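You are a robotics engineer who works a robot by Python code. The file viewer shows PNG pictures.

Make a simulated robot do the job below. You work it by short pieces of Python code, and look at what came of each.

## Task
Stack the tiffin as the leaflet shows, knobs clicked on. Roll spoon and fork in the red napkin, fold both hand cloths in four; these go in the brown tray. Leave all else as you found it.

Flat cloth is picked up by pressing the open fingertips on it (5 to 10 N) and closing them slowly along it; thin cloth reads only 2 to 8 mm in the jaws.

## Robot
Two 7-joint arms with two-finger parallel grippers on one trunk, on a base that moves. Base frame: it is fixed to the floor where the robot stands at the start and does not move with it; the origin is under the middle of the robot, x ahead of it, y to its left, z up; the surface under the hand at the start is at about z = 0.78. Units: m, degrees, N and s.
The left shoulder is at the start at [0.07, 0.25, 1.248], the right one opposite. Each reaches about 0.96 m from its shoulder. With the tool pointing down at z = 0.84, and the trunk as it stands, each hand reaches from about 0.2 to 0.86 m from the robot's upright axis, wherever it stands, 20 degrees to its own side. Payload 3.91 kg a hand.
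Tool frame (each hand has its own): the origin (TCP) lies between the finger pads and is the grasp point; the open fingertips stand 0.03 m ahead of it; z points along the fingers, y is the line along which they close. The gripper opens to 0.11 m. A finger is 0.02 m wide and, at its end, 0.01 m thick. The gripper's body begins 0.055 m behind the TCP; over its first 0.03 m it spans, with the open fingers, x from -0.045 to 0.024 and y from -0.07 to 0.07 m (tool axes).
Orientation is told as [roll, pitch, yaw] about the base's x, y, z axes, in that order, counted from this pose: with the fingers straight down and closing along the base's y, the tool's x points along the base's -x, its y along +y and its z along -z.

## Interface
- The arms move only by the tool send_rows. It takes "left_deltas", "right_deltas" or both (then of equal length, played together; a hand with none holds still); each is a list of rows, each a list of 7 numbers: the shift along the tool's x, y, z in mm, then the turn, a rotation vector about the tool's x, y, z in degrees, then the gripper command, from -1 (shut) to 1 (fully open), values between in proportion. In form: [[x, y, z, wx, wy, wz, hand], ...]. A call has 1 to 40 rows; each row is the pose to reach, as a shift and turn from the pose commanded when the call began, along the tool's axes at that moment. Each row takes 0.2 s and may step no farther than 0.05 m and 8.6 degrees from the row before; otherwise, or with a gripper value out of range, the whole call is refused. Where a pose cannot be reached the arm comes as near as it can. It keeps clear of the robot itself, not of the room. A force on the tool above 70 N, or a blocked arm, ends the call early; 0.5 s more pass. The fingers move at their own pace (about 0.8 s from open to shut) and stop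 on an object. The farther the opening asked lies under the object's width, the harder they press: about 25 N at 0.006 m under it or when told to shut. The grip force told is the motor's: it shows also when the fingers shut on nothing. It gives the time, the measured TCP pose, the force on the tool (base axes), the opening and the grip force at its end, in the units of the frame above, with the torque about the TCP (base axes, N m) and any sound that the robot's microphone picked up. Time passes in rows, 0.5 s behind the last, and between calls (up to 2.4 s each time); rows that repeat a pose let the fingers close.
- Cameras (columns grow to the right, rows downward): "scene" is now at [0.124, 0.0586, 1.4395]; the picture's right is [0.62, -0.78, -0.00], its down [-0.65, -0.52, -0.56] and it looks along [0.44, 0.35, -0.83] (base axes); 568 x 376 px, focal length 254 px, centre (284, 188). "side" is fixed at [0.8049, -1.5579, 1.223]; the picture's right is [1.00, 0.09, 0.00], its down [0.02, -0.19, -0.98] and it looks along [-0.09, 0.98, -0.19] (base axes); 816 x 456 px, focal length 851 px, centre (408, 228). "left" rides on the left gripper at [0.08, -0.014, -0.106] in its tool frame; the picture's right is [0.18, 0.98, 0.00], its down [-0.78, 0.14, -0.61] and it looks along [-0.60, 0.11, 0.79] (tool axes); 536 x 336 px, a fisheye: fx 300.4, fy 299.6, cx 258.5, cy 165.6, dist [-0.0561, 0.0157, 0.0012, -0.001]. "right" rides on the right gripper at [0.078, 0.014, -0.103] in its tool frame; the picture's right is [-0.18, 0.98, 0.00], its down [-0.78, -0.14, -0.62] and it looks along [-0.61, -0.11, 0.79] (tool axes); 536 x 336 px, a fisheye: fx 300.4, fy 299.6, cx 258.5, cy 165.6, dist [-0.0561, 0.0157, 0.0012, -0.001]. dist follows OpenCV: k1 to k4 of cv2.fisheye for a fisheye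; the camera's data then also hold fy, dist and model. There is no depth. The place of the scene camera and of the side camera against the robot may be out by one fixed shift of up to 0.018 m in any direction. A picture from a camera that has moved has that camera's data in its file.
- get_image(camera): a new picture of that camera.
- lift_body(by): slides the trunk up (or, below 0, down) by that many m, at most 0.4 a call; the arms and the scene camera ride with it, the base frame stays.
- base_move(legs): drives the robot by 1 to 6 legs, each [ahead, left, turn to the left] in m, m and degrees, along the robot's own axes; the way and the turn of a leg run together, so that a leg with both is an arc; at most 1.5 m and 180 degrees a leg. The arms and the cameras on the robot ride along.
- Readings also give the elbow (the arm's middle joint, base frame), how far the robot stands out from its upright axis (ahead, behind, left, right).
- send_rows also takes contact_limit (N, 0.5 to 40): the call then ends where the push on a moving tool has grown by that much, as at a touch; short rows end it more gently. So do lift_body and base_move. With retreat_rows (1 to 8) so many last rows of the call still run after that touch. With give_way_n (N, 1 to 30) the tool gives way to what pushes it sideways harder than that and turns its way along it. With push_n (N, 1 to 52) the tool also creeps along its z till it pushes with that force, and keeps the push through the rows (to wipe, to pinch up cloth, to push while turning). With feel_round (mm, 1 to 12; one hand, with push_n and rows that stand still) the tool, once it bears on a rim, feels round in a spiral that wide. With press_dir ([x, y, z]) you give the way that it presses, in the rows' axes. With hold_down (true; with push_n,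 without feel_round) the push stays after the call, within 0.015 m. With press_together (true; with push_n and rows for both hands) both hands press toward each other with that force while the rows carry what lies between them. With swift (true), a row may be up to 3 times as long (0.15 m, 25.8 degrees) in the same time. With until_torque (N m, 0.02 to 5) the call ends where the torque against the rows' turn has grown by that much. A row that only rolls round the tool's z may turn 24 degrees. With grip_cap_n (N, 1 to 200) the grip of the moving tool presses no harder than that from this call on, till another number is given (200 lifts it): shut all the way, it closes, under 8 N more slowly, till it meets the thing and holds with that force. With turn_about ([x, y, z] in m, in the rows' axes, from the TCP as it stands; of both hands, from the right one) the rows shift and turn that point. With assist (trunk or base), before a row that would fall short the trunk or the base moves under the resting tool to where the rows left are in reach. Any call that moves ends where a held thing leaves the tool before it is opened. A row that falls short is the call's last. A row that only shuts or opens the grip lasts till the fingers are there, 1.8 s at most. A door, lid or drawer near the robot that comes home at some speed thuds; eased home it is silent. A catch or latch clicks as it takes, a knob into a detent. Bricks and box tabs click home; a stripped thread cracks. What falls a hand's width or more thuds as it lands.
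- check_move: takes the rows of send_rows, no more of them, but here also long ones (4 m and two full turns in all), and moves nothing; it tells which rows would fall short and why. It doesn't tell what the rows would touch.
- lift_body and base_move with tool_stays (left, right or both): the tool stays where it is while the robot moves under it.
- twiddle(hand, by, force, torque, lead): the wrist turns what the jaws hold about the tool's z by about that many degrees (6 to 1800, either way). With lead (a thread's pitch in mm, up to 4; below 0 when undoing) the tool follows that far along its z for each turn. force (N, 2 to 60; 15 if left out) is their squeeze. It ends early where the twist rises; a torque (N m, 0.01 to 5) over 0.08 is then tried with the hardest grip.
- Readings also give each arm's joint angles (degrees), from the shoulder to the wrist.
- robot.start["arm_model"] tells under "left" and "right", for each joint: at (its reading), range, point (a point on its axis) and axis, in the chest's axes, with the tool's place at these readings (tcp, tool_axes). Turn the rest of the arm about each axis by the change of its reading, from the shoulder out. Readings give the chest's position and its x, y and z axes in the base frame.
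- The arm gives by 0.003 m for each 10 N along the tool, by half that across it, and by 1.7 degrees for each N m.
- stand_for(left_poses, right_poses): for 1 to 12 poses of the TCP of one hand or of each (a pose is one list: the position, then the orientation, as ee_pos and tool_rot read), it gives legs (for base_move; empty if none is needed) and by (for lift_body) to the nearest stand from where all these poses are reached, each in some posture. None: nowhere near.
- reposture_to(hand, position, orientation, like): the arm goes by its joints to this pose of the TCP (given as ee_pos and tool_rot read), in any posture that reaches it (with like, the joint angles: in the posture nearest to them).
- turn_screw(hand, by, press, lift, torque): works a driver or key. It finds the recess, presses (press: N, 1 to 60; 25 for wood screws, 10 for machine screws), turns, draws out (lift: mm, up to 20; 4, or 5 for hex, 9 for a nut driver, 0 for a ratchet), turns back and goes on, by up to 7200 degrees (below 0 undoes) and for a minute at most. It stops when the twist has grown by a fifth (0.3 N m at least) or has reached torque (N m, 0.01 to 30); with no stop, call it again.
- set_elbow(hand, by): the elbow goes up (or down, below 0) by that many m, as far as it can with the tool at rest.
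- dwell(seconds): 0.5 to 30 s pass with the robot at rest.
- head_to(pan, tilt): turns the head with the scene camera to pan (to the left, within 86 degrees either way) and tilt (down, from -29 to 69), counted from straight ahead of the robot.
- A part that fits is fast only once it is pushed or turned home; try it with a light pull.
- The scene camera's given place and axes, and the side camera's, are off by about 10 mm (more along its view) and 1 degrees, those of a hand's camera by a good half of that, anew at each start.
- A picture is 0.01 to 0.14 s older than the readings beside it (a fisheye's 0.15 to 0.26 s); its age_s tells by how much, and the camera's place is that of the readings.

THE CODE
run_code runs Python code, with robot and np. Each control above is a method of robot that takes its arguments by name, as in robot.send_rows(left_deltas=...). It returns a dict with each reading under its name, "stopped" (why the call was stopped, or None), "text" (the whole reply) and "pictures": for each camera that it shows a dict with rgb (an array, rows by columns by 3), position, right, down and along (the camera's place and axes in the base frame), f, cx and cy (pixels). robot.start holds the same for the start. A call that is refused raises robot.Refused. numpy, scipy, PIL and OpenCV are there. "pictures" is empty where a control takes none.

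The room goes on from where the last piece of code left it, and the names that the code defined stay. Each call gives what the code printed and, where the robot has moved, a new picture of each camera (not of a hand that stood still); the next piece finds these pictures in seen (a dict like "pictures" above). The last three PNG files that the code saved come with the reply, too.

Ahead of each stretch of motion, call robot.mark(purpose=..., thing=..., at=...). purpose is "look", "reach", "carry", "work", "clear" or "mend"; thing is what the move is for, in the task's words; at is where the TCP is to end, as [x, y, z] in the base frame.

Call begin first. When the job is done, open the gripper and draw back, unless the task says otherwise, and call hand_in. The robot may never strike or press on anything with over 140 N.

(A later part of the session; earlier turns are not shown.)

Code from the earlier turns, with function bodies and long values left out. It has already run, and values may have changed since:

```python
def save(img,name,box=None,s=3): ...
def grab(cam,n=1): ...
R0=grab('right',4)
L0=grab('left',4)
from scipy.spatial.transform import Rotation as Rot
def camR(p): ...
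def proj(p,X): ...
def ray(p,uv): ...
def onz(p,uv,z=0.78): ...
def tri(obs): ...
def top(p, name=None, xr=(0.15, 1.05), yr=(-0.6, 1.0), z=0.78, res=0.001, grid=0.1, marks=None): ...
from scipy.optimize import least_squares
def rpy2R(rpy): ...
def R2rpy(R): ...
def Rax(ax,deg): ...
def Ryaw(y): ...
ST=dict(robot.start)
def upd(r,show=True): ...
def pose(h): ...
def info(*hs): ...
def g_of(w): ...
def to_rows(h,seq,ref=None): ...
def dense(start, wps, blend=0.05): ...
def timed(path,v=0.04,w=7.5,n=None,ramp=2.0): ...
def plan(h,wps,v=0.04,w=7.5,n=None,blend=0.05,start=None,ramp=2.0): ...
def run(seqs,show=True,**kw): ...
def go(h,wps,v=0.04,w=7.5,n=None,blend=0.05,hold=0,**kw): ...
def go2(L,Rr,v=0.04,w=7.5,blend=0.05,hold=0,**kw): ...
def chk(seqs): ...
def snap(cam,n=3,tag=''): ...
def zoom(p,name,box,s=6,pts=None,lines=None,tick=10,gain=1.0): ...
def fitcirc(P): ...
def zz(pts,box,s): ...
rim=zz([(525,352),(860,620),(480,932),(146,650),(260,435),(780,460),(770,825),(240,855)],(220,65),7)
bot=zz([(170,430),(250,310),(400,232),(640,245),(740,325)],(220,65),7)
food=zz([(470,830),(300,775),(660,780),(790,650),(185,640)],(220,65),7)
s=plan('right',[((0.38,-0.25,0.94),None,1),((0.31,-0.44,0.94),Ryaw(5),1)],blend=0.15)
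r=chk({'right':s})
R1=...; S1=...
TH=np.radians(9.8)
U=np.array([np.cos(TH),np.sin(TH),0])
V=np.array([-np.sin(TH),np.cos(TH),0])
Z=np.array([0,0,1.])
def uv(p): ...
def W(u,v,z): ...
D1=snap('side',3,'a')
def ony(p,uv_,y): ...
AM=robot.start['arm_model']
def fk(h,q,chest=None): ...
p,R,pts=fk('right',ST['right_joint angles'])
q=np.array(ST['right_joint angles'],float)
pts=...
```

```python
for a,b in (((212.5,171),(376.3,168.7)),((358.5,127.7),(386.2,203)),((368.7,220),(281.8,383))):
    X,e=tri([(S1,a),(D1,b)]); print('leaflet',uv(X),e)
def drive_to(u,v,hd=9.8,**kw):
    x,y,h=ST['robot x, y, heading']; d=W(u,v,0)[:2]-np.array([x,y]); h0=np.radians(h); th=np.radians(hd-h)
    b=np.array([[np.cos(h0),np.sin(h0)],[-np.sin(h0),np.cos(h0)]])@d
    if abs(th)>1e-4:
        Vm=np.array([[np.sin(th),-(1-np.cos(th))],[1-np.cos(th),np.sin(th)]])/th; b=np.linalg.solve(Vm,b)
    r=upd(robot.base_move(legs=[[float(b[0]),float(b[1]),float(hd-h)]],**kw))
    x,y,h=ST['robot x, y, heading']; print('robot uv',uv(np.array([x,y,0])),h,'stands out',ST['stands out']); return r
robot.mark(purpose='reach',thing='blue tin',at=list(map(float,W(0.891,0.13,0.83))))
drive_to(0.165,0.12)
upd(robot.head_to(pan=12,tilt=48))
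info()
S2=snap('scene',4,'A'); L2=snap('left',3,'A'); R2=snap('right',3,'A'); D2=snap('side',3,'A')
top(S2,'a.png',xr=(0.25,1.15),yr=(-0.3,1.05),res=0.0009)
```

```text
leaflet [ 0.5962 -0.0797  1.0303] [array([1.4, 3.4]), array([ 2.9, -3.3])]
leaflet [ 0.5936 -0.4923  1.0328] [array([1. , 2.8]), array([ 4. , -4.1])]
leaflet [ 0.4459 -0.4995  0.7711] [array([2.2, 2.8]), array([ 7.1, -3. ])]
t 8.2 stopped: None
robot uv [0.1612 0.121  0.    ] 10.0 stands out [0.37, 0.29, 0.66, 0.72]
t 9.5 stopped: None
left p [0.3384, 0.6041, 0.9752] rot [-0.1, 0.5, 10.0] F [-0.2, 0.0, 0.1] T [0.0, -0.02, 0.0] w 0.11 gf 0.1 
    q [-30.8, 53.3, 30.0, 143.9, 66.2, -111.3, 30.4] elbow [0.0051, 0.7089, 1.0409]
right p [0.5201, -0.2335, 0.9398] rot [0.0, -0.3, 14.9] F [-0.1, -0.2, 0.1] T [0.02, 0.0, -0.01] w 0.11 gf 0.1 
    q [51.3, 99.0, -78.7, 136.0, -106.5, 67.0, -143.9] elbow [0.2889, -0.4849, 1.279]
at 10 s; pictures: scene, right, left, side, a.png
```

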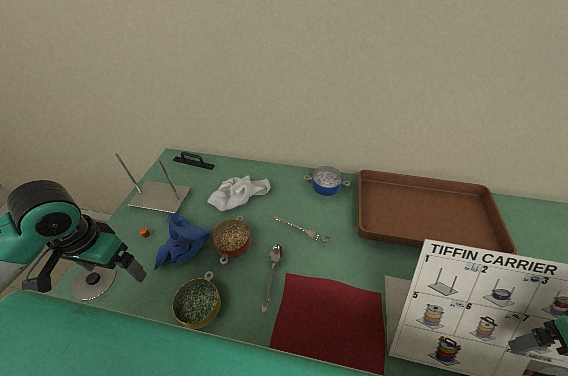

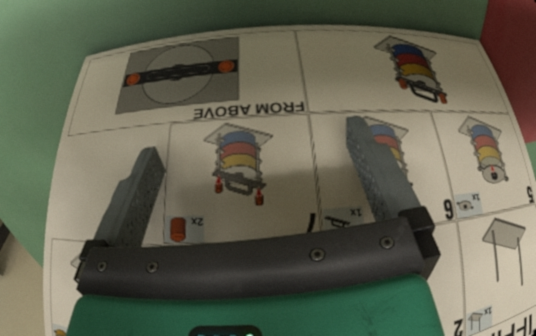

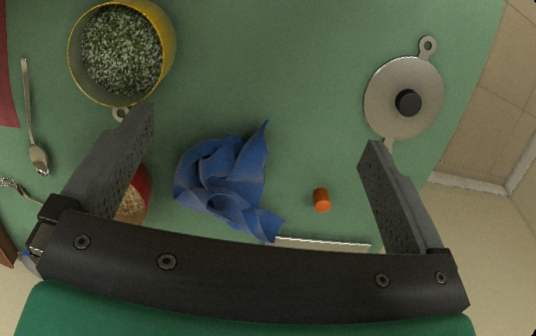

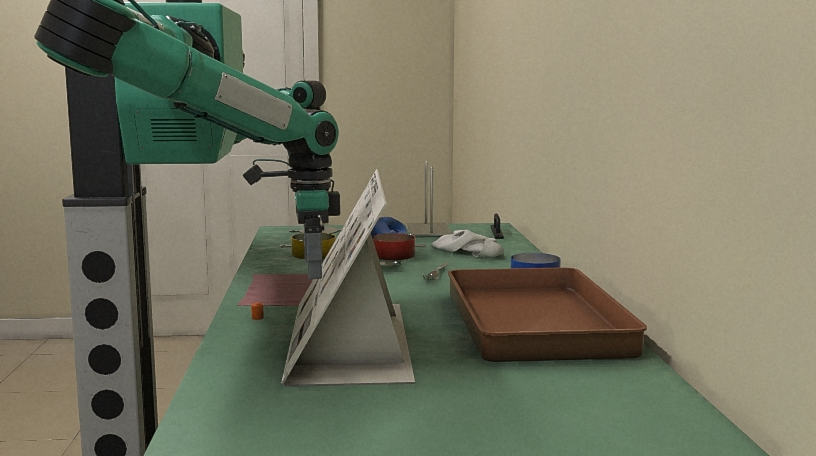

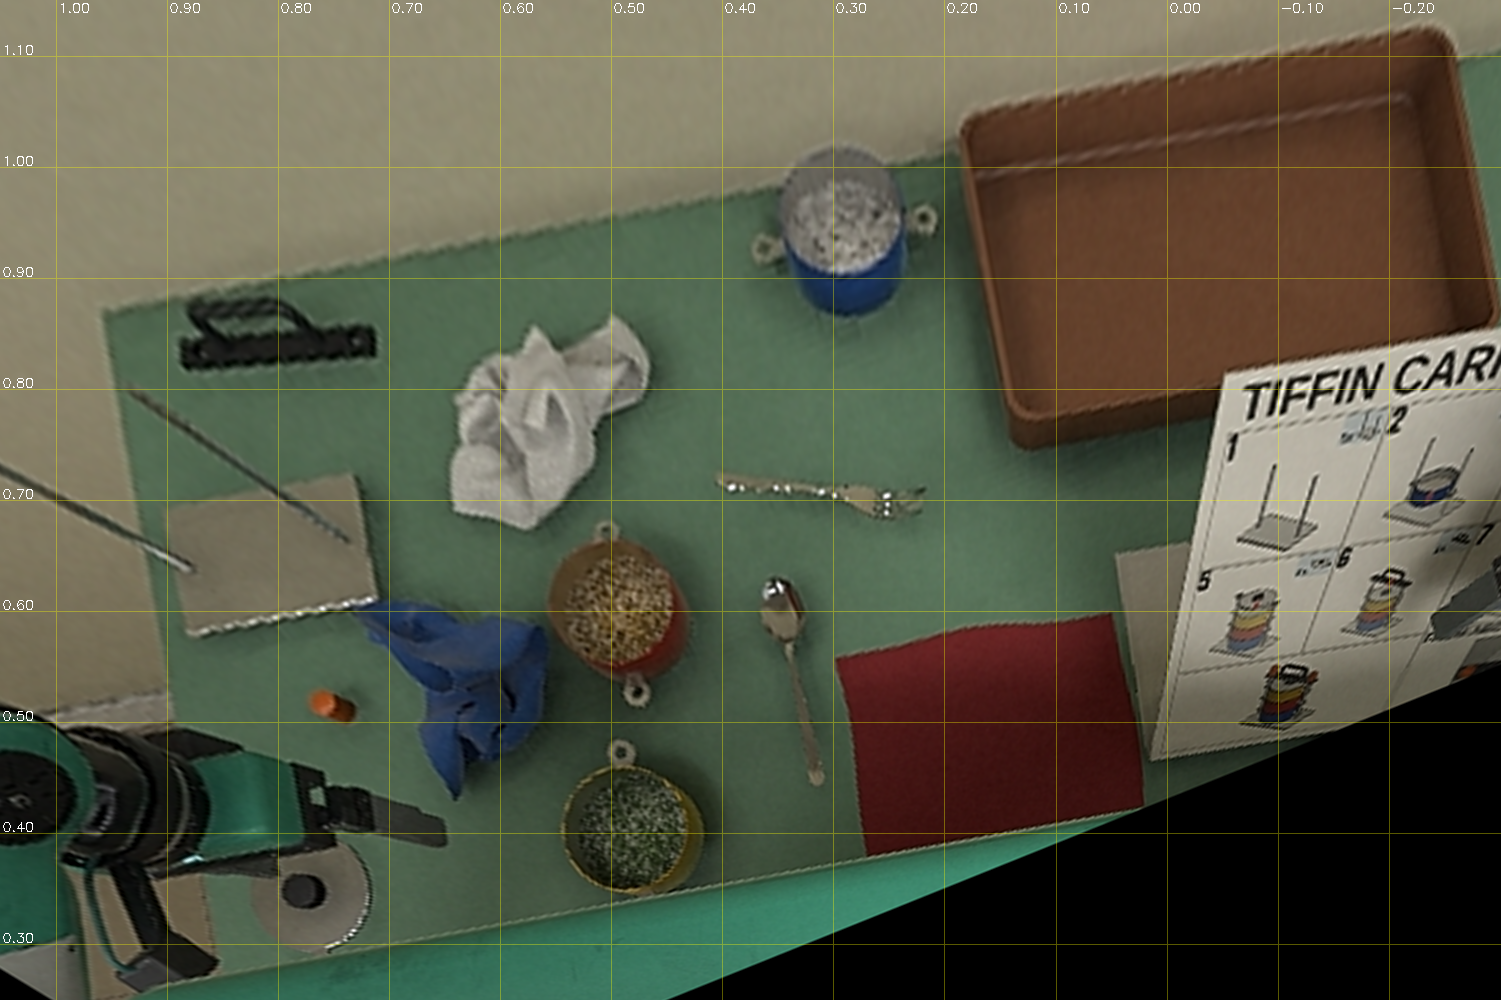

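```python
zoom(S2,'a.png',(295,155,360,205),14,tick=5)
e=onz(S2,[(308.7,178),(345.7,183.3)],0.805); print(e,e.mean(0),np.linalg.norm(e[0]-e[1]))
c=e.mean(0)-np.array([0.01,0,0])
ph=c-U*0.054; ph[2]=0.895
s=plan('left',[(ph+np.array([-0.1,0.06,0.06]),Ryaw(-70),g_of(0.05)),(ph,Ryaw(-80),g_of(0.045))],blend=0.1)
print(len(s),ph); r=chk({'left':s})
```

```text
[[0.9011 0.3473 0.805 ]
 [0.9247 0.2195 0.805 ]] [0.9129 0.2834 0.805 ] 0.1299200208442701
18 [0.8497 0.2742 0.895 ]
every row is in reach
at 10 s; pictures: scene, side, a.png
```

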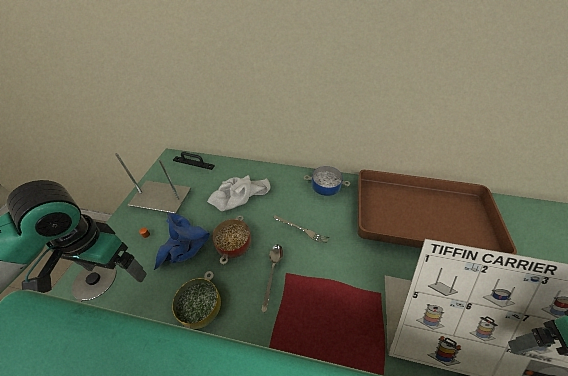

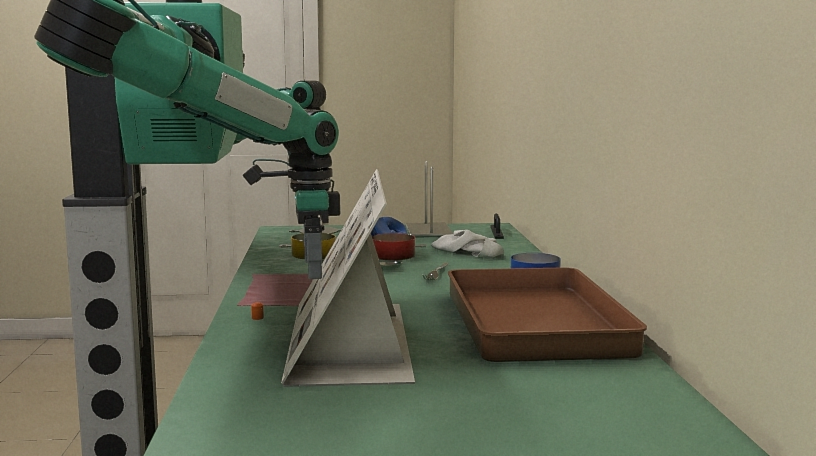

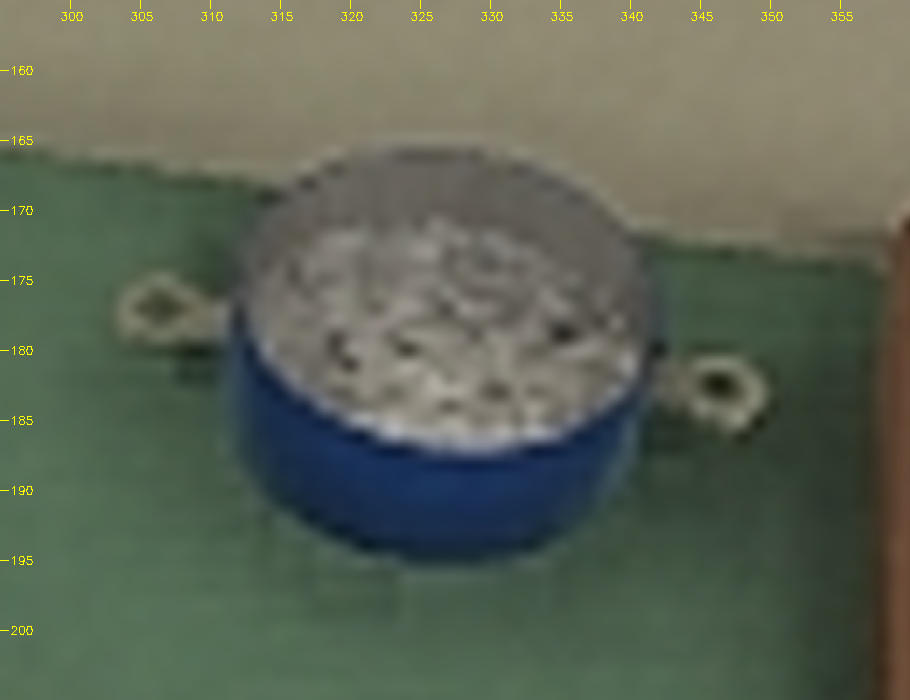

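```python
e=onz(S2,[(306.5,177.2),(346.4,182.7)],0.805); print(e,e.mean(0),np.linalg.norm(e[0]-e[1]))
c=e.mean(0)-np.array([0.008,0,0])
ph=c-U*0.054; ph[2]=0.895
robot.mark(purpose='reach',thing='blue tin',at=list(map(float,ph-Z*0.057)))
go('left',[(ph+np.array([-0.1,0.06,0.06]),Ryaw(-70),g_of(0.05)),(ph,Ryaw(-80),g_of(0.045))],blend=0.1)
L3=snap('left',4,'hover blue'); S3=snap('scene',3,'hover blue'); D3=snap('side',3,'hover blue')
zoom(L3,'a.png',(180,0,536,270),4,tick=20,gain=1.2)
```

```text
[[0.902  0.3558 0.805 ]
 [0.9285 0.2179 0.805 ]] [0.9152 0.2869 0.805 ] 0.14043125831536477
t 14.5 stopped: None
   > left joints allow a turn about the tool's z of: [120.0, -230.0]
left p [0.8536, 0.2776, 0.896] rot [0.0, 0.0, -80.0] F [0.0, 0.0, 0.0] T [0.0, 0.0, 0.0] w 0.0452 gf 0.1 
    q [68.3, 2.8, -71.4, 49.9, 62.3, -88.4, -46.2] elbow [0.5328, 0.4701, 1.1071]
at 14 s; pictures: scene, left, side, a.png
```

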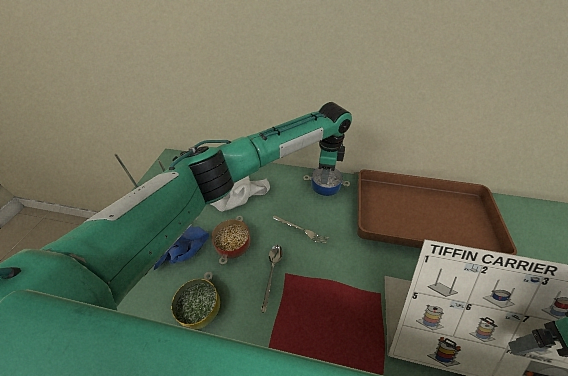

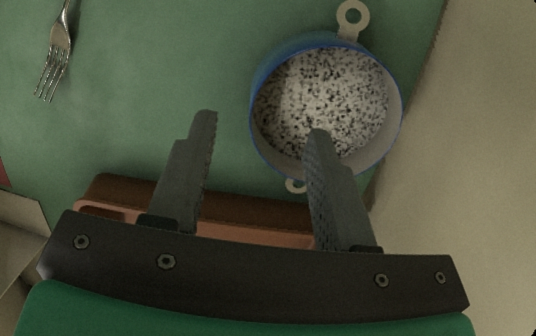

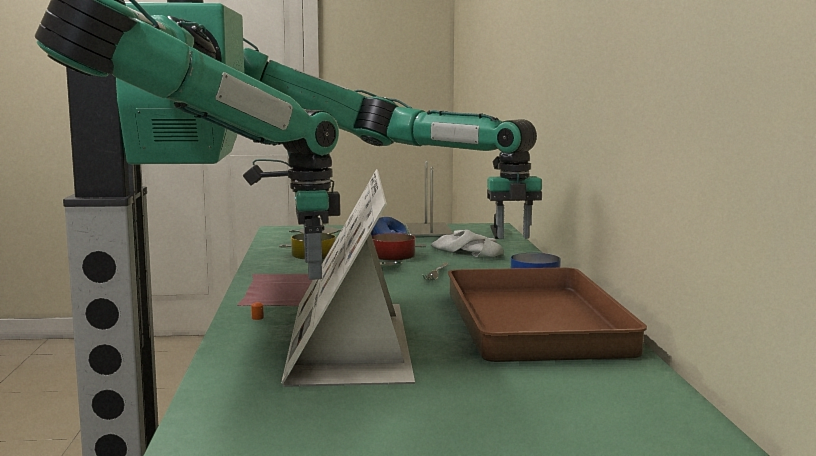

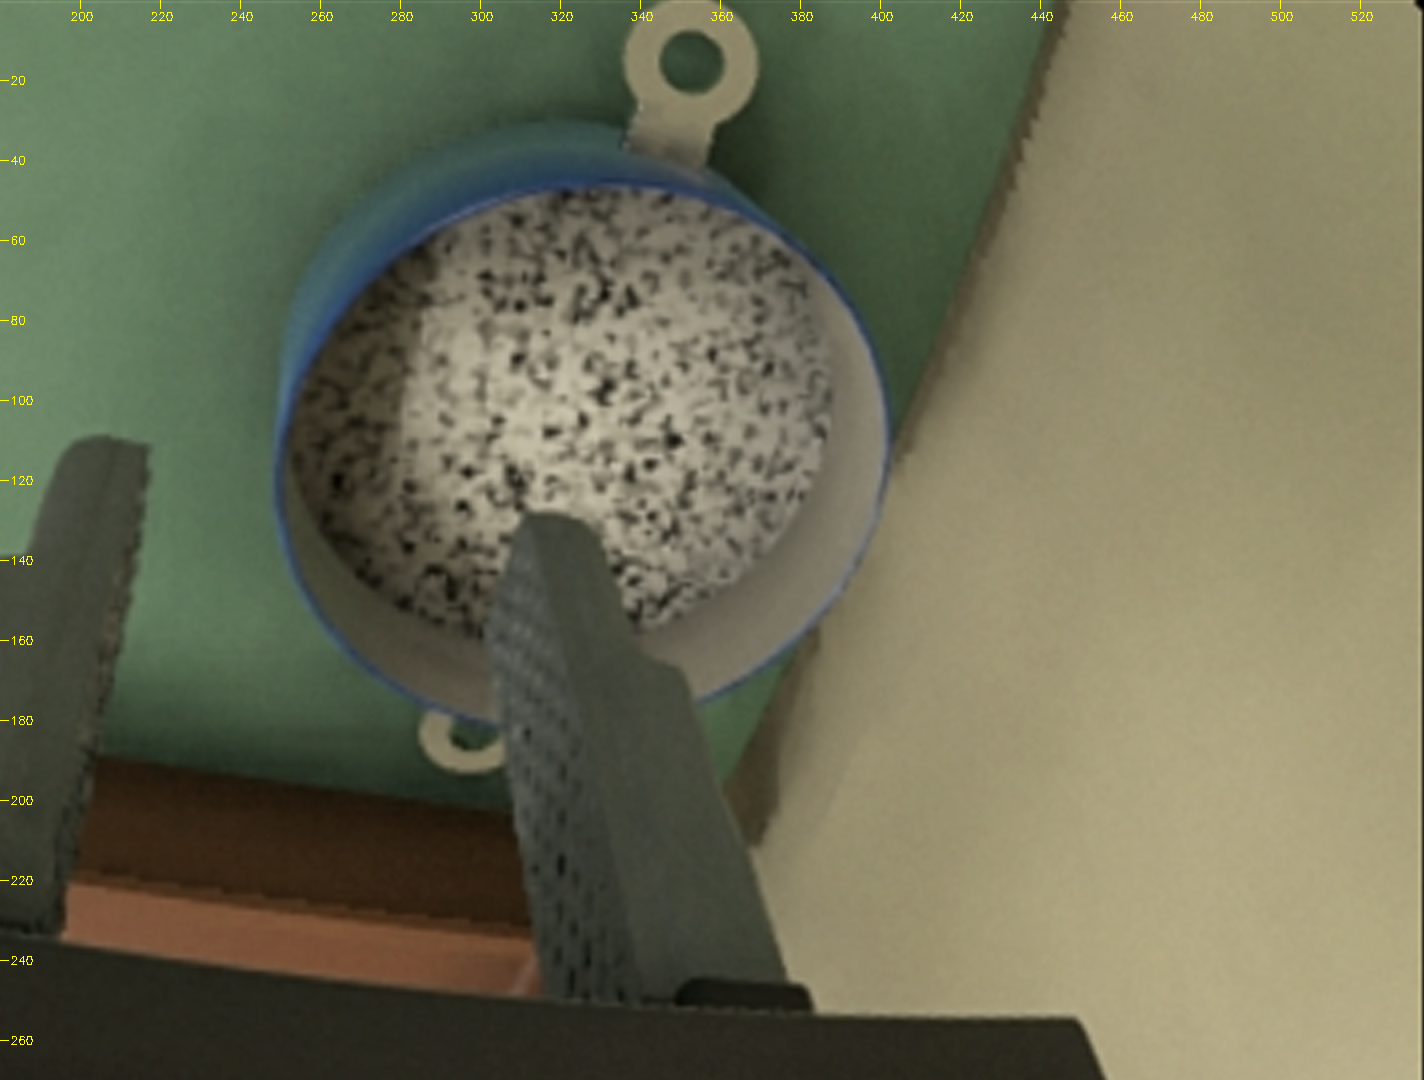

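```python
def tpose(p,h=None):
    h=h or p['cam']; return np.array(p['st'][h+'_ee_pos']),rpy2R(p['st'][h+'_tool_rot'])
for p in (L0,L2,L3):
    t,R=tpose(p); print(R.T@(p['position']-t), (camR(p)@R).ravel())
def tips(p,w):
    t,R=tpose(p); return np.array([t+R@np.array([x,s*w/2,0.03]) for s in(-1,1) for x in (0.01,-0.01)])
print(proj(L0,tips(L0,0.11))); print(proj(L3,tips(L3,0.0452)))
zoom(L3,'a.png',(190,95,345,175),9,pts=proj(L3,tips(L3,0.0452)),gain=1.5)
zoom(L2,'b.png',(50,0,200,150),8,pts=proj(L2,tips(L2,0.11)),gain=1.5)
zoom(L2,'c.png',(295,20,460,225),7,pts=proj(L2,tips(L2,0.11)),gain=1.3)
```

```text
[ 0.0808 -0.0152 -0.1058] [ 0.1783  0.984  -0.0003 -0.7763  0.1404 -0.6144 -0.6045  0.1097  0.789 ]
[ 0.081  -0.015  -0.1059] [ 0.1784  0.9839 -0.0005 -0.776   0.1404 -0.6149 -0.605   0.1101  0.7886]
[ 0.0794 -0.0155 -0.1058] [ 0.1777  0.9841 -0.0002 -0.7759  0.14   -0.6153 -0.6054  0.1095  0.7884]
[[158.2642  99.9732]
 [158.105  132.1551]
 [360.5322 132.0584]
 [348.663  160.3885]]
[[220.2786 104.9837]
 [216.1779 137.5755]
 [306.884  118.906 ]
 [297.4823 149.6943]]
at 14 s; pictures: a.png, b.png, c.png
```

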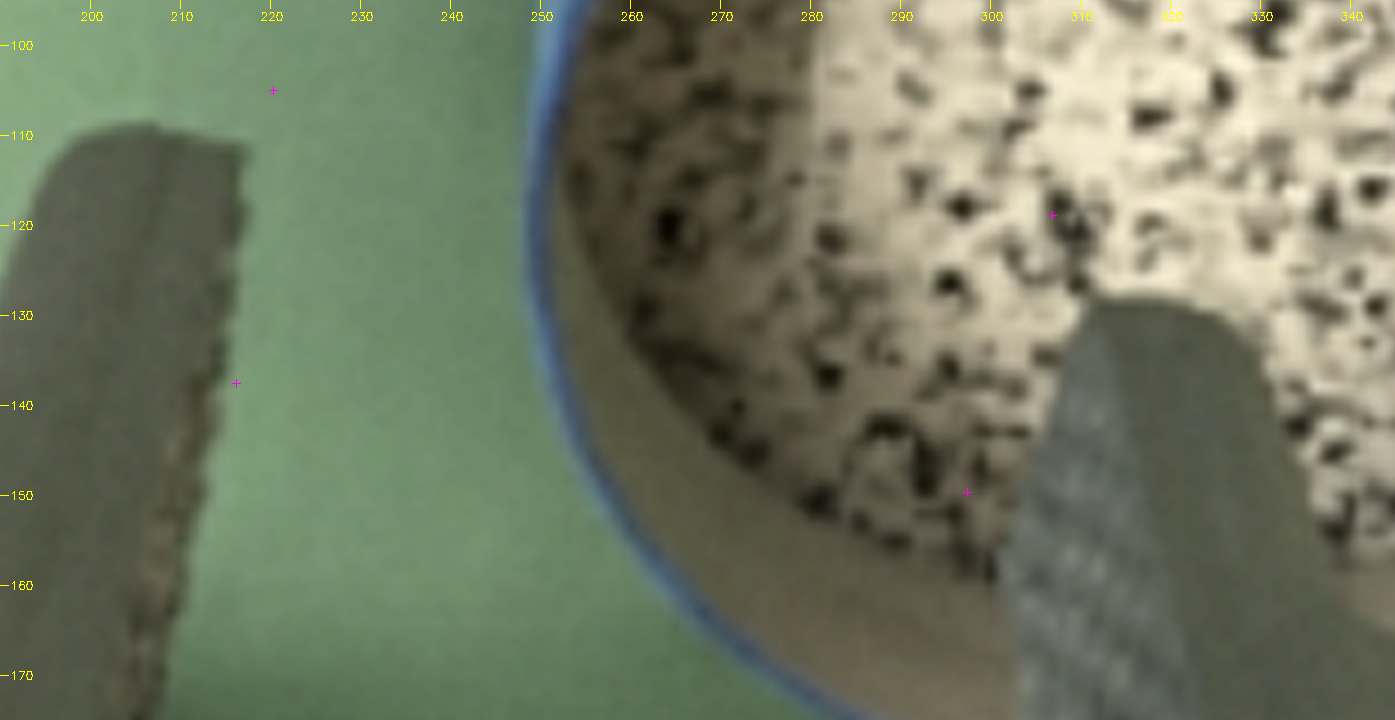

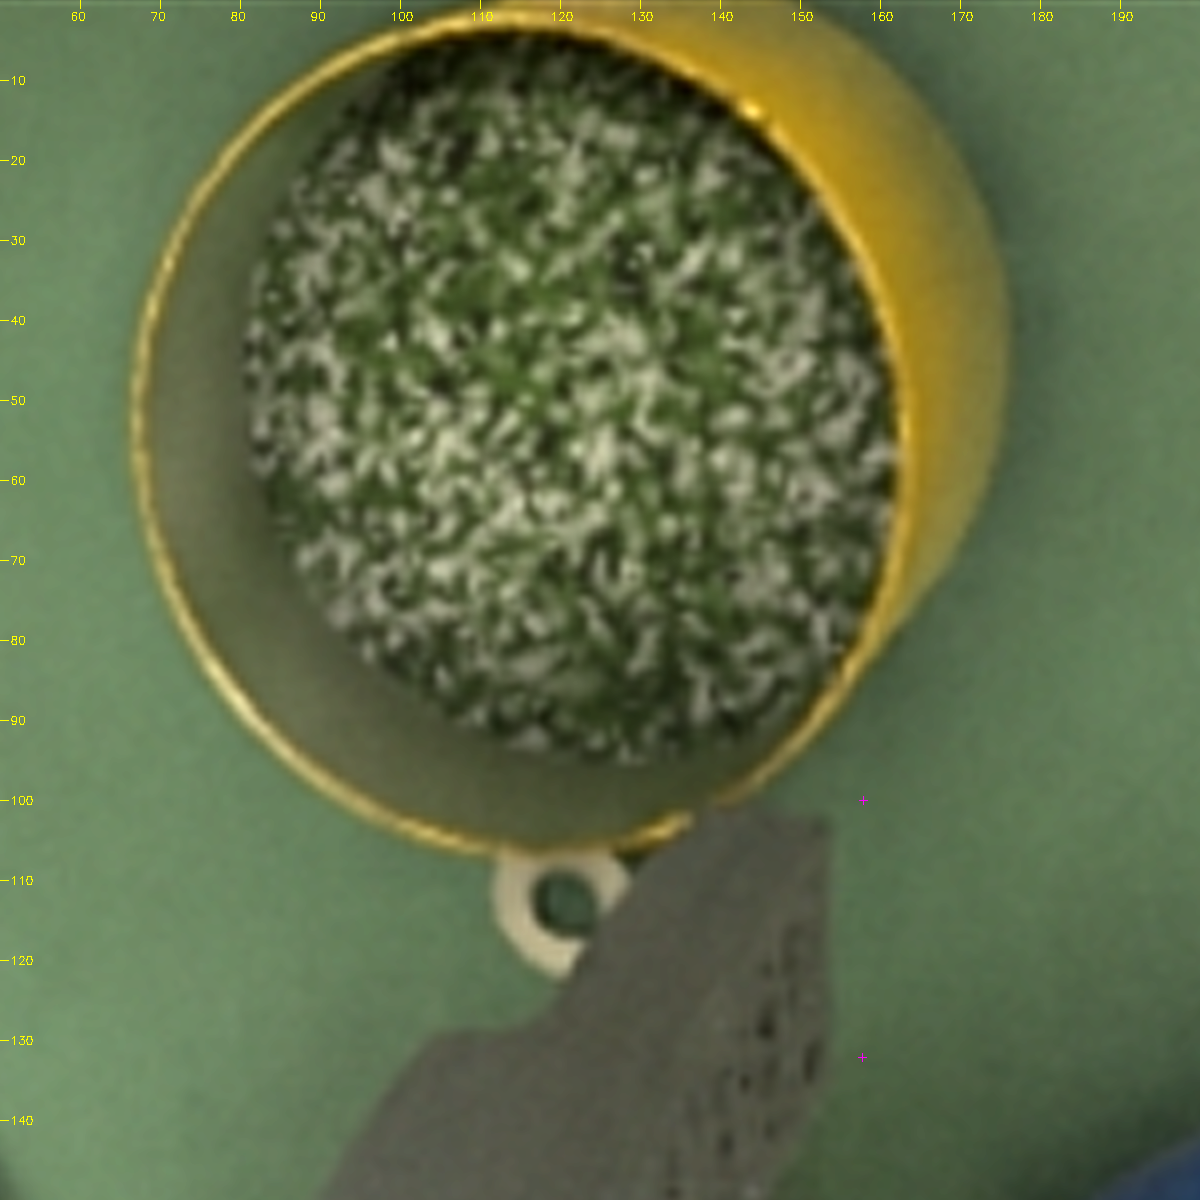

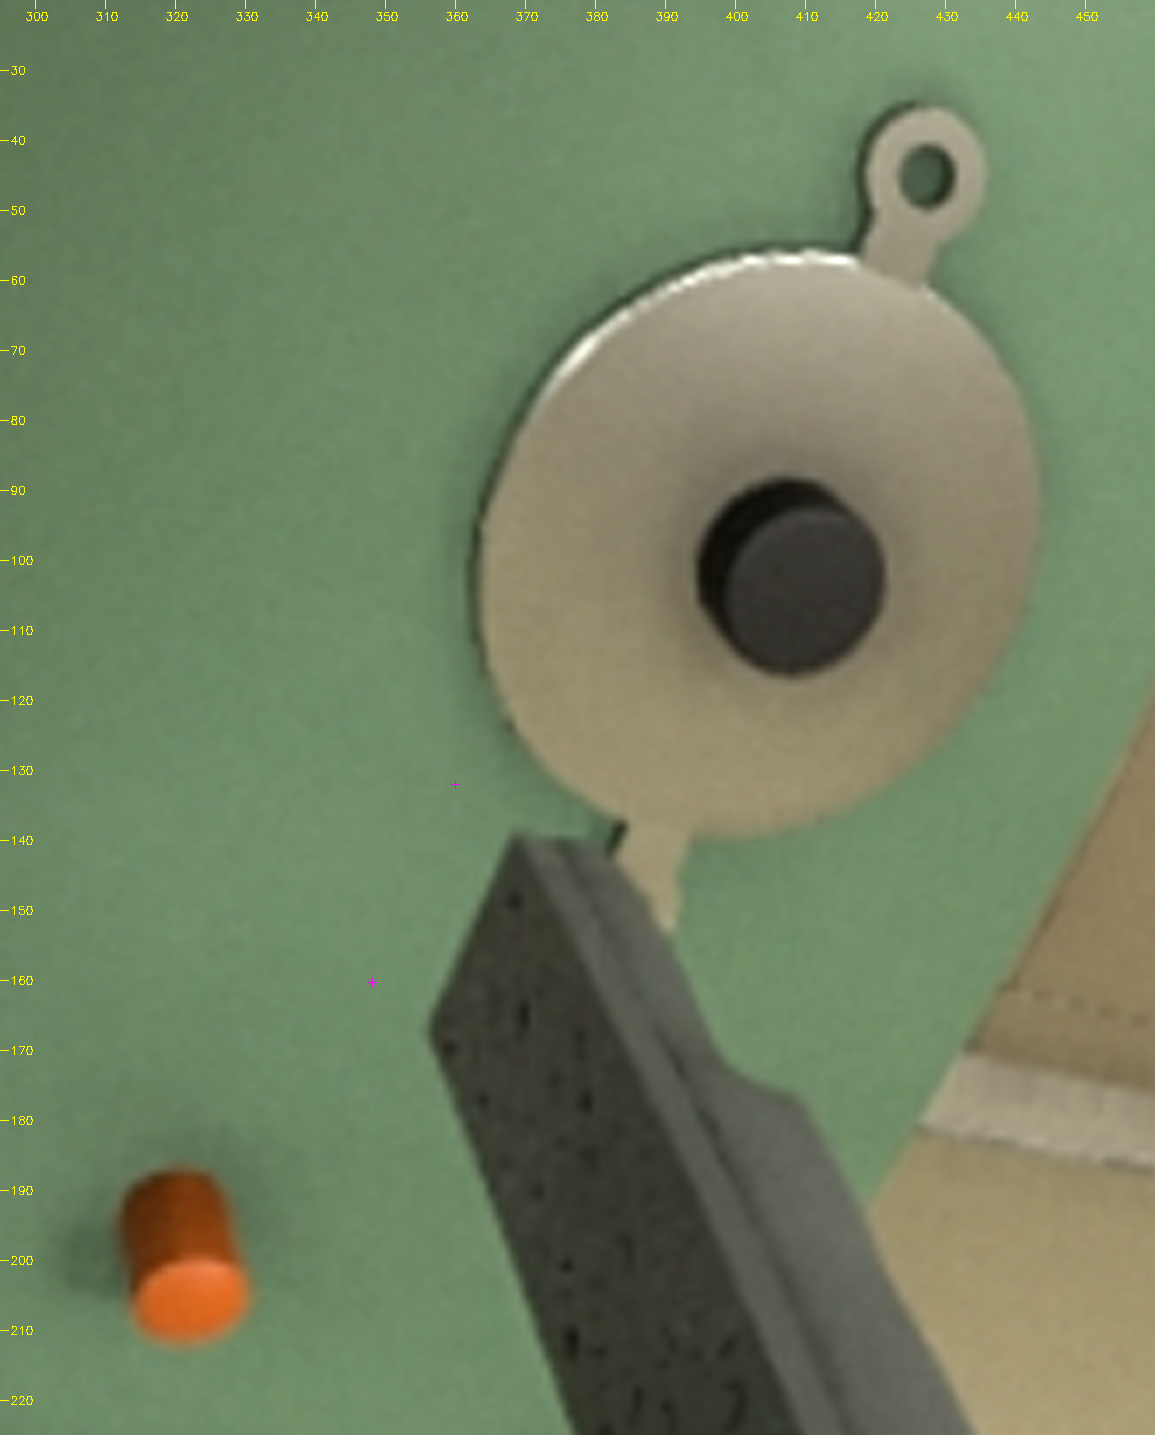

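```python
from scipy.ndimage import map_coordinates, gaussian_filter
CN={'left':(np.array([0.0803,-0.0148,-0.1058]),None),'right':(np.array([0.0777,0.014,-0.1026]),None)}
for h,ps in (('left',(L0,L2,L3)),('right',(R0,R1,R2))):
    Ms=[camR(p)@tpose(p)[1] for p in ps]; M=Rot.from_matrix(np.array(Ms)).mean().as_matrix()
    CN[h]=(np.mean([tpose(p)[1].T@(p['position']-tpose(p)[0]) for p in ps],0),M); print(h,CN[h][0])
CAL={c:np.zeros(6) for c in('left','right','scene','side')}
def corr(p,c=None):
    c=CAL[p['cam']] if c is None else c
    q=dict(p); A=camR(p); q['position']=np.asarray(p['position'])+A.T@c[:3]
    A2=Rot.from_rotvec(c[3:]).as_matrix()@A; q['right'],q['down'],q['along']=A2; return q
def tcp_of(p):
    o,M=CN[p['cam']]; R=M.T@camR(p); R=R.T
    return np.asarray(p['position'])-R@o,R
def circ(c,r,a0=0,a1=360,n=72,R=np.eye(3)):
    a=np.radians(np.linspace(a0,a1,n)); return np.asarray(c)+r*(np.cos(a)[:,None]*R[:,0]+np.sin(a)[:,None]*R[:,1])
def edgepts(p,curve,feat,k=4,mode='ridge',thr=0):
    uv_=proj(p,curve); T=np.gradient(uv_,axis=0); T/=np.linalg.norm(T,axis=1,keepdims=True); N=np.c_[T[:,1],-T[:,0]]
    N*=np.sign(np.sum(N*(uv_-uv_.mean(0)),1).mean())
    ts=np.arange(-k,k+0.01,0.1); out=[]
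    for q,n_,t_ in zip(uv_,N,T):
        if not(k<q[0]<feat.shape[1]-k-1 and 1<q[1]<feat.shape[0]-2): continue
        pr=np.mean([map_coordinates(feat,[(q[1]+ts*n_[1]+d*t_[1]),(q[0]+ts*n_[0]+d*t_[0])],order=3,prefilter=False,mode='nearest') for d in(-0.7,0,0.7)],0)
        if mode=='up': pr=np.gradient(pr)*10
        if mode=='down': pr=-np.gradient(pr)*10
        i=np.argmax(pr)
        if 0<i<len(ts)-1 and pr[i]>thr: out.append(q+ts[i]*n_)
    return np.array(out)
def yel(p): a=p['rgb'].astype(float); return (a[...,0]-a[...,2])
def blu(p): a=p['rgb'].astype(float); return (a[...,2]-a[...,0])
def gry(p): return p['rgb'].astype(float).mean(2)
def red_(p): a=p['rgb'].astype(float); return (a[...,0]-a[...,1])
def rimfit(p,pts,z):
    c,r,s=fitcirc(onz(p,pts,z)); return np.r_[c,z],r
def rim_auto(p,pts,z,feat,k=3,thr=6,it=2):
    c,r=rimfit(p,np.asarray(pts,float),z)
    for i in range(it):
        e=edgepts(p,circ(c,r,n=90),feat,k,'up',thr); P=onz(p,e,z)
        f=least_squares(lambda x:np.linalg.norm(P[:,:2]-x[:2],axis=1)-x[2],np.r_[c[:2],r],loss='soft_l1',f_scale=0.0003); c=np.r_[f.x[:2],z]; r=f.x[2]
    ok=np.abs(f.fun)<0.0009; print('rim',c,r,ok.sum(),len(ok),f.fun[ok].std()); return e[ok]
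E0=rim_auto(L0,rim,0.825,yel(L0))
E2=rim_auto(L2,zz([(530,25),(140,420),(520,848),(903,440),(250,120),(820,735)],(50,0),8),0.825,yel(L2))
E3=rim_auto(L3,zz([(600,185),(885,430),(280,480),(400,690),(780,655),(420,240)],(180,0),4),0.825,blu(L3),thr=3)
zoom(L3,'a.png',(235,0,415,205),6,pts=E3,gain=1.2)
zoom(L2,'b.png',(50,0,200,150),6,pts=E2,gain=1.2)
```

```text
left [ 0.0804 -0.0152 -0.1058]
right [ 0.0777  0.0139 -0.1029]
rim [0.3757 0.471  0.825 ] 0.053244552239298214 89 89 0.0001959243819182477
rim [0.3719 0.4671 0.825 ] 0.05276813890396 88 88 0.00015494168751259906
rim [0.9049 0.2765 0.825 ] 0.05418250268973004 80 80 0.00013427934358293533
at 14 s; pictures: a.png, b.png
```

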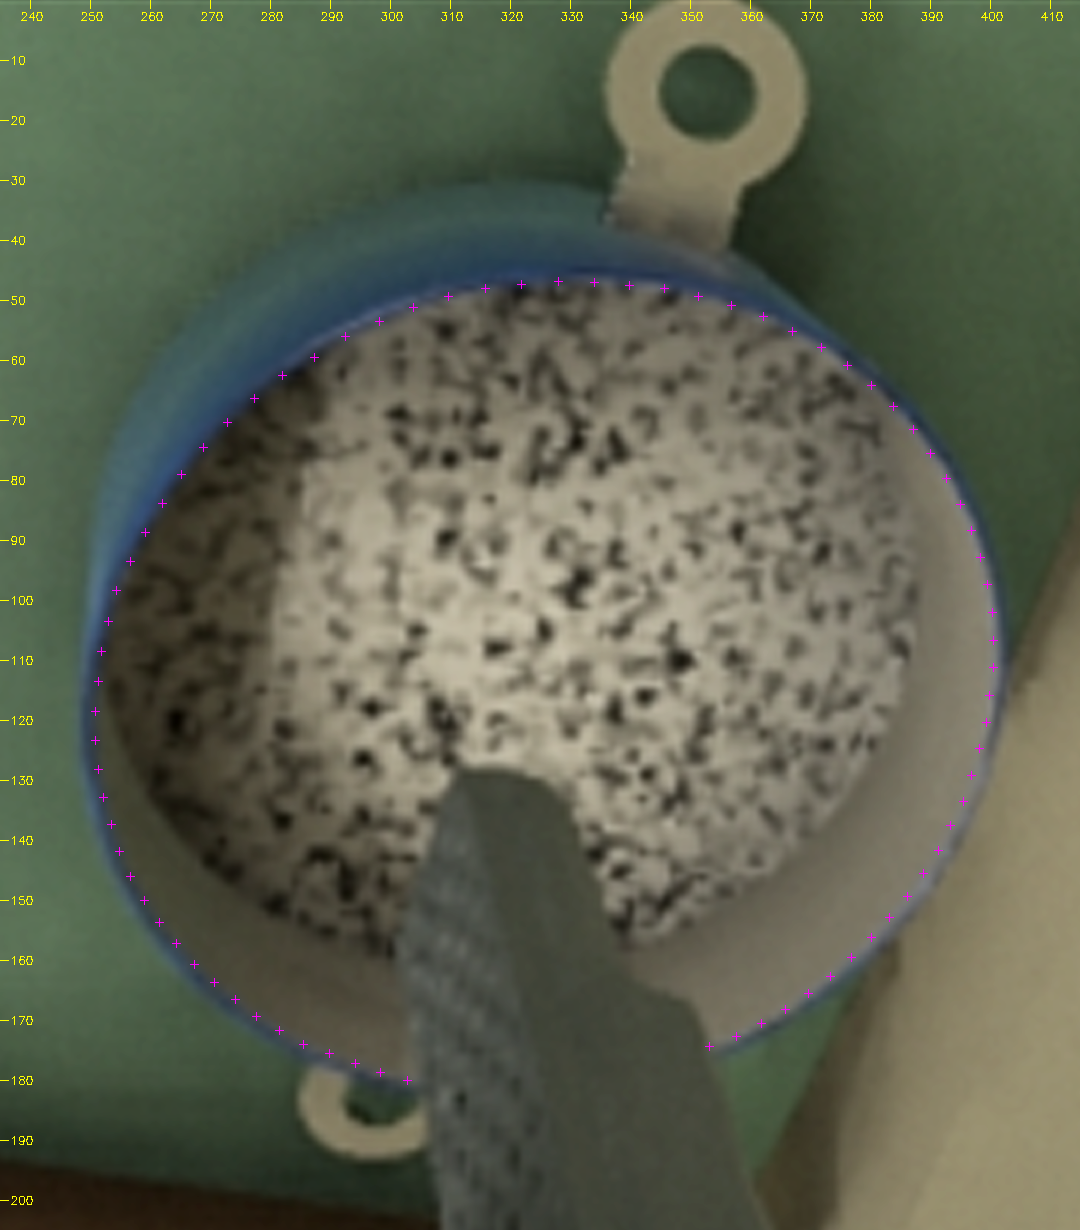

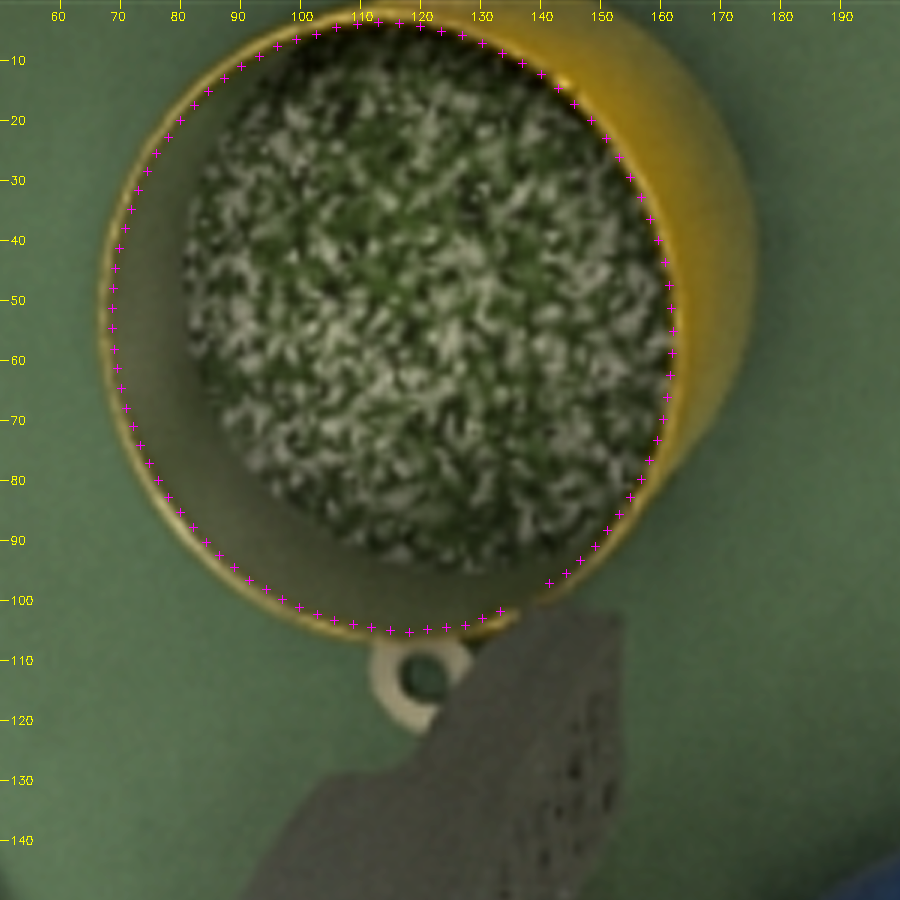

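```python
class Fit:
    def __init__(s): s.names=[]; s.x0={}; s.sig={}; s.fs=[]
    def add(s,n,v,sig=None): s.names.append(n); s.x0[n]=np.atleast_1d(np.array(v,float)); s.sig[n]=sig
    def un(s,x):
        d={};k=0
        for n in s.names: m=len(s.x0[n]); d[n]=x[k:k+m] if m>1 else x[k]; k+=m
        return d
    def res(s,x,parts=False):
        d=s.un(x); out=[np.ravel(f(d)) for _,f in s.fs]
        if parts: return out
        for n in s.names:
            if s.sig[n] is not None: out.append(np.ravel((d[n]-s.x0[n])/np.array(s.sig[n])))
        return np.concatenate(out)
    def solve(s,show=True,parts=True):
        x0=np.concatenate([s.x0[n] for n in s.names]); f=least_squares(s.res,x0,x_scale=0.002,loss='soft_l1',f_scale=2)
        s.d=s.un(f.x); s.sd=s.un(np.sqrt(np.diag(np.linalg.pinv(f.jac.T@f.jac))))
        if show:
            for n in s.names: print(n,np.round(s.d[n],4),'+-',np.round(s.sd[n],4))
            if parts:
                for (nm,_),r in zip(s.fs,s.res(f.x,True)): print('  ',nm,np.round(r,1) if len(r)<9 else round(float(np.sqrt(np.mean(r**2))),2))
        return s.d
def shift(p,d): q=dict(p); q['position']=np.asarray(p['position'])+d; return q
def circres(p,pts,c,r,z): P=onz(p,pts,z); return (np.linalg.norm(P[:,:2]-c[:2],axis=1)-r)
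def ear(c,s,h,z): return np.array([c[0]+s*h*np.cos(c[2]),c[1]+s*h*np.sin(c[2]),z])
F=Fit()
F.add('cl',np.zeros(6),[0.003,0.003,0.006,0.008,0.008,0.008])
F.add('Rin',0.052);F.add('t',0.002,0.0007);F.add('zr',0.825);F.add('zt',0.78,0.01);F.add('ze',0.805);F.add('h',0.074);F.add('zl',0.004,0.002);F.add('zf',0.8)
F.add('Y',[0.376,0.47,0.16]);F.add('B',[0.905,0.277,1.75]);F.add('Ld',[0.33,0.79,0.16]);F.add('fw',0,0.001);F.add('fz',0.03,0.001);F.add('fx',0.01,0.0005)
F.add('d2',[0,0,0],0.001);F.add('d3',[0,0,0],0.002)
c0=lambda d:corr(L0,d['cl']); c2=lambda d:shift(corr(L2,d['cl']),d['d2']); c3=lambda d:shift(corr(L3,d['cl']),d['d3'])
bot3=zz([(565,122),(450,143),(350,215),(295,320),(620,124)],(180,0),4); bot2=zz([(1012,340),(975,180),(900,65),(980,500),(930,585)],(50,0),8)
food3=zz([(830,400),(795,520),(720,595),(400,603),(330,535)],(180,0),4)
def fing(p,cam,d,w,obs):
    t,R=tcp_of(p); return np.concatenate([(proj(cam,t+R@np.array([sx*d['fx'],sy*(w/2+d['fw']),d['fz']]))-o) for sx,sy,o in obs])
F.fs=[('rim0',lambda d:circres(c0(d),E0,d['Y'],d['Rin'],d['zr'])/0.0006),('rim2',lambda d:circres(c2(d),E2,d['Y'],d['Rin'],d['zr'])/0.0006),('rim3',lambda d:circres(c3(d),E3,d['B'],d['Rin'],d['zr'])/0.0005),
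('bot0',lambda d:circres(c0(d),bot,d['Y'],d['Rin']+d['t'],d['zt'])/0.001),('bot2',lambda d:circres(c2(d),bot2,d['Y'],d['Rin']+d['t'],d['zt'])/0.001),('bot3',lambda d:circres(c3(d),bot3,d['B'],d['Rin']+d['t'],d['zt'])/0.001),
('food',lambda d:np.r_[circres(c0(d),food,d['Y'],d['Rin'],d['zf']),circres(c3(d),food3,d['B'],d['Rin'],d['zf'])]/0.001),
('ear0',lambda d:(proj(c0(d),[ear(d['Y'],-1,d['h'],d['ze']),ear(d['Y'],1,d['h'],d['ze'])])-[(296.1,89),(286,198.6)])/0.5),
('ear2',lambda d:(proj(c2(d),ear(d['Y'],1,d['h'],d['ze']))-(120.7,112.8))/0.5),
('ear3',lambda d:(proj(c3(d),[ear(d['B'],1,d['h'],d['ze']),ear(d['B'],-1,d['h'],d['ze'])])-[(353,15.6),(298.2,182.2)])/0.5),
('lid0',lambda d:(proj(c0(d),[ear(d['Ld'],-1,d['h'],d['zt']+d['zl']),ear(d['Ld'],1,d['h'],d['zt']+d['zl'])])-[(505.8,110),(472.2,187.2)])/0.5),
('lid2',lambda d:(proj(c2(d),ear(d['Ld'],-1,d['h'],d['zt']+d['zl']))-(427.5,45.1))/0.5),
('f2',lambda d:fing(L2,corr(L2,d['cl']),d,0.11,[(1,-1,(153.9,102.2)),(1,1,(368.5,138.8)),(-1,1,(356,167))])/0.7),
('f3',lambda d:fing(L3,corr(L3,d['cl']),d,0.0452,[(1,-1,(217.4,111.2)),(1,1,(311.5,127.8)),(-1,1,(301.2,158))])/0.7)]
d=F.solve()
```

```text
cl [-0.0005 -0.0031  0.0072 -0.0037  0.0019  0.0097] +- [0.0004 0.0007 0.0015 0.0025 0.0028 0.0028]
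Rin 0.0517 +- 0.0003
t 0.0017 +- 0.0004
zr 0.8234 +- 0.0021
zt 0.7805 +- 0.0027
ze 0.804 +- 0.0022
h 0.0713 +- 0.0005
zl 0.0045 +- 0.0016
zf 0.7993 +- 0.0022
Y [0.3717 0.4681 0.1693] +- [0.0013 0.0006 0.0058]
B [0.9007 0.2784 1.7402] +- [0.0021 0.0022 0.0052]
Ld [0.3213 0.7762 0.1706] +- [0.0016 0.0024 0.011 ]
fw 0.0009 +- 0.0004
fz 0.0297 +- 0.001
fx 0.0097 +- 0.0002
d2 [-0.0003 -0.0002 -0.0003] +- [0.0007 0.0009 0.0006]
d3 [-0.      0.     -0.0009] +- [0.002  0.002  0.0006]
   rim0 0.28
   rim2 0.22
   rim3 0.28
   bot0 [ 0.3 -0.  -0.4  0.5 -0.4]
   bot2 [0.4 0.5 1.3 0.2 0.2]
   bot3 [-0.6 -0.8 -1.2 -1.4  0.4]
   food 0.91
   ear0 [-0.   0.6  0.2 -2.6]
   ear2 [-0.1 -0.5]
   ear3 [ 0.5 -0.8  0.1  1.2]
   lid0 [-0.2  0.2 -0.  -0.2]
   lid2 [ 0.1 -0. ]
   f2 [-0.2  0.6 -0.  -0.2 -0.4  0.1]
   f3 [ 0.2  0.1  0.1 -0.9  0.3  0. ]
at 14 s; pictures: none, as the robot has not moved
```

```python
CAL['left']=d['cl'].copy()
TIN=dict(Rin=0.0517,Ro=0.0535,H=0.043,he=0.0235,h=0.0713); ZT=0.7805
B=d['B']; yaw=np.degrees(B[2])-180; Rg=Ryaw(yaw)
pg=np.array([B[0],B[1],0.8345])-Rg[:,1]*0.0521
print(pg,yaw)
robot.mark(purpose='reach',thing='blue tin',at=list(map(float,pg)))
s=plan('left',[(pg+Z*0.03,Rg,g_of(0.04)),(pg,Rg,g_of(0.028))],v=0.02,blend=0.02)
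s+=[(pg,Rg,-1)]
run({'left':s})
L4=snap('left',3,'blue gripped'); zoom(L4,'a.png',(200,0,536,270),4,tick=20,gain=1.2)
```

```text
[0.8494 0.2696 0.8345] -80.29227429284903
t 16.6 stopped: None
   > left joints allow a turn about the tool's z of: [120.0, -230.0]
left p [0.8492, 0.2691, 0.8348] rot [-0.1, 0.2, -80.3] F [-0.6, 1.3, 1.4] T [-0.03, 0.01, 0.06] w 0.0044 gf 24.5 
    q [64.5, -0.2, -72.4, 43.6, 59.9, -83.0, -48.6] elbow [0.5261, 0.4482, 1.082]
at 17 s; pictures: scene, left, side, a.png
```

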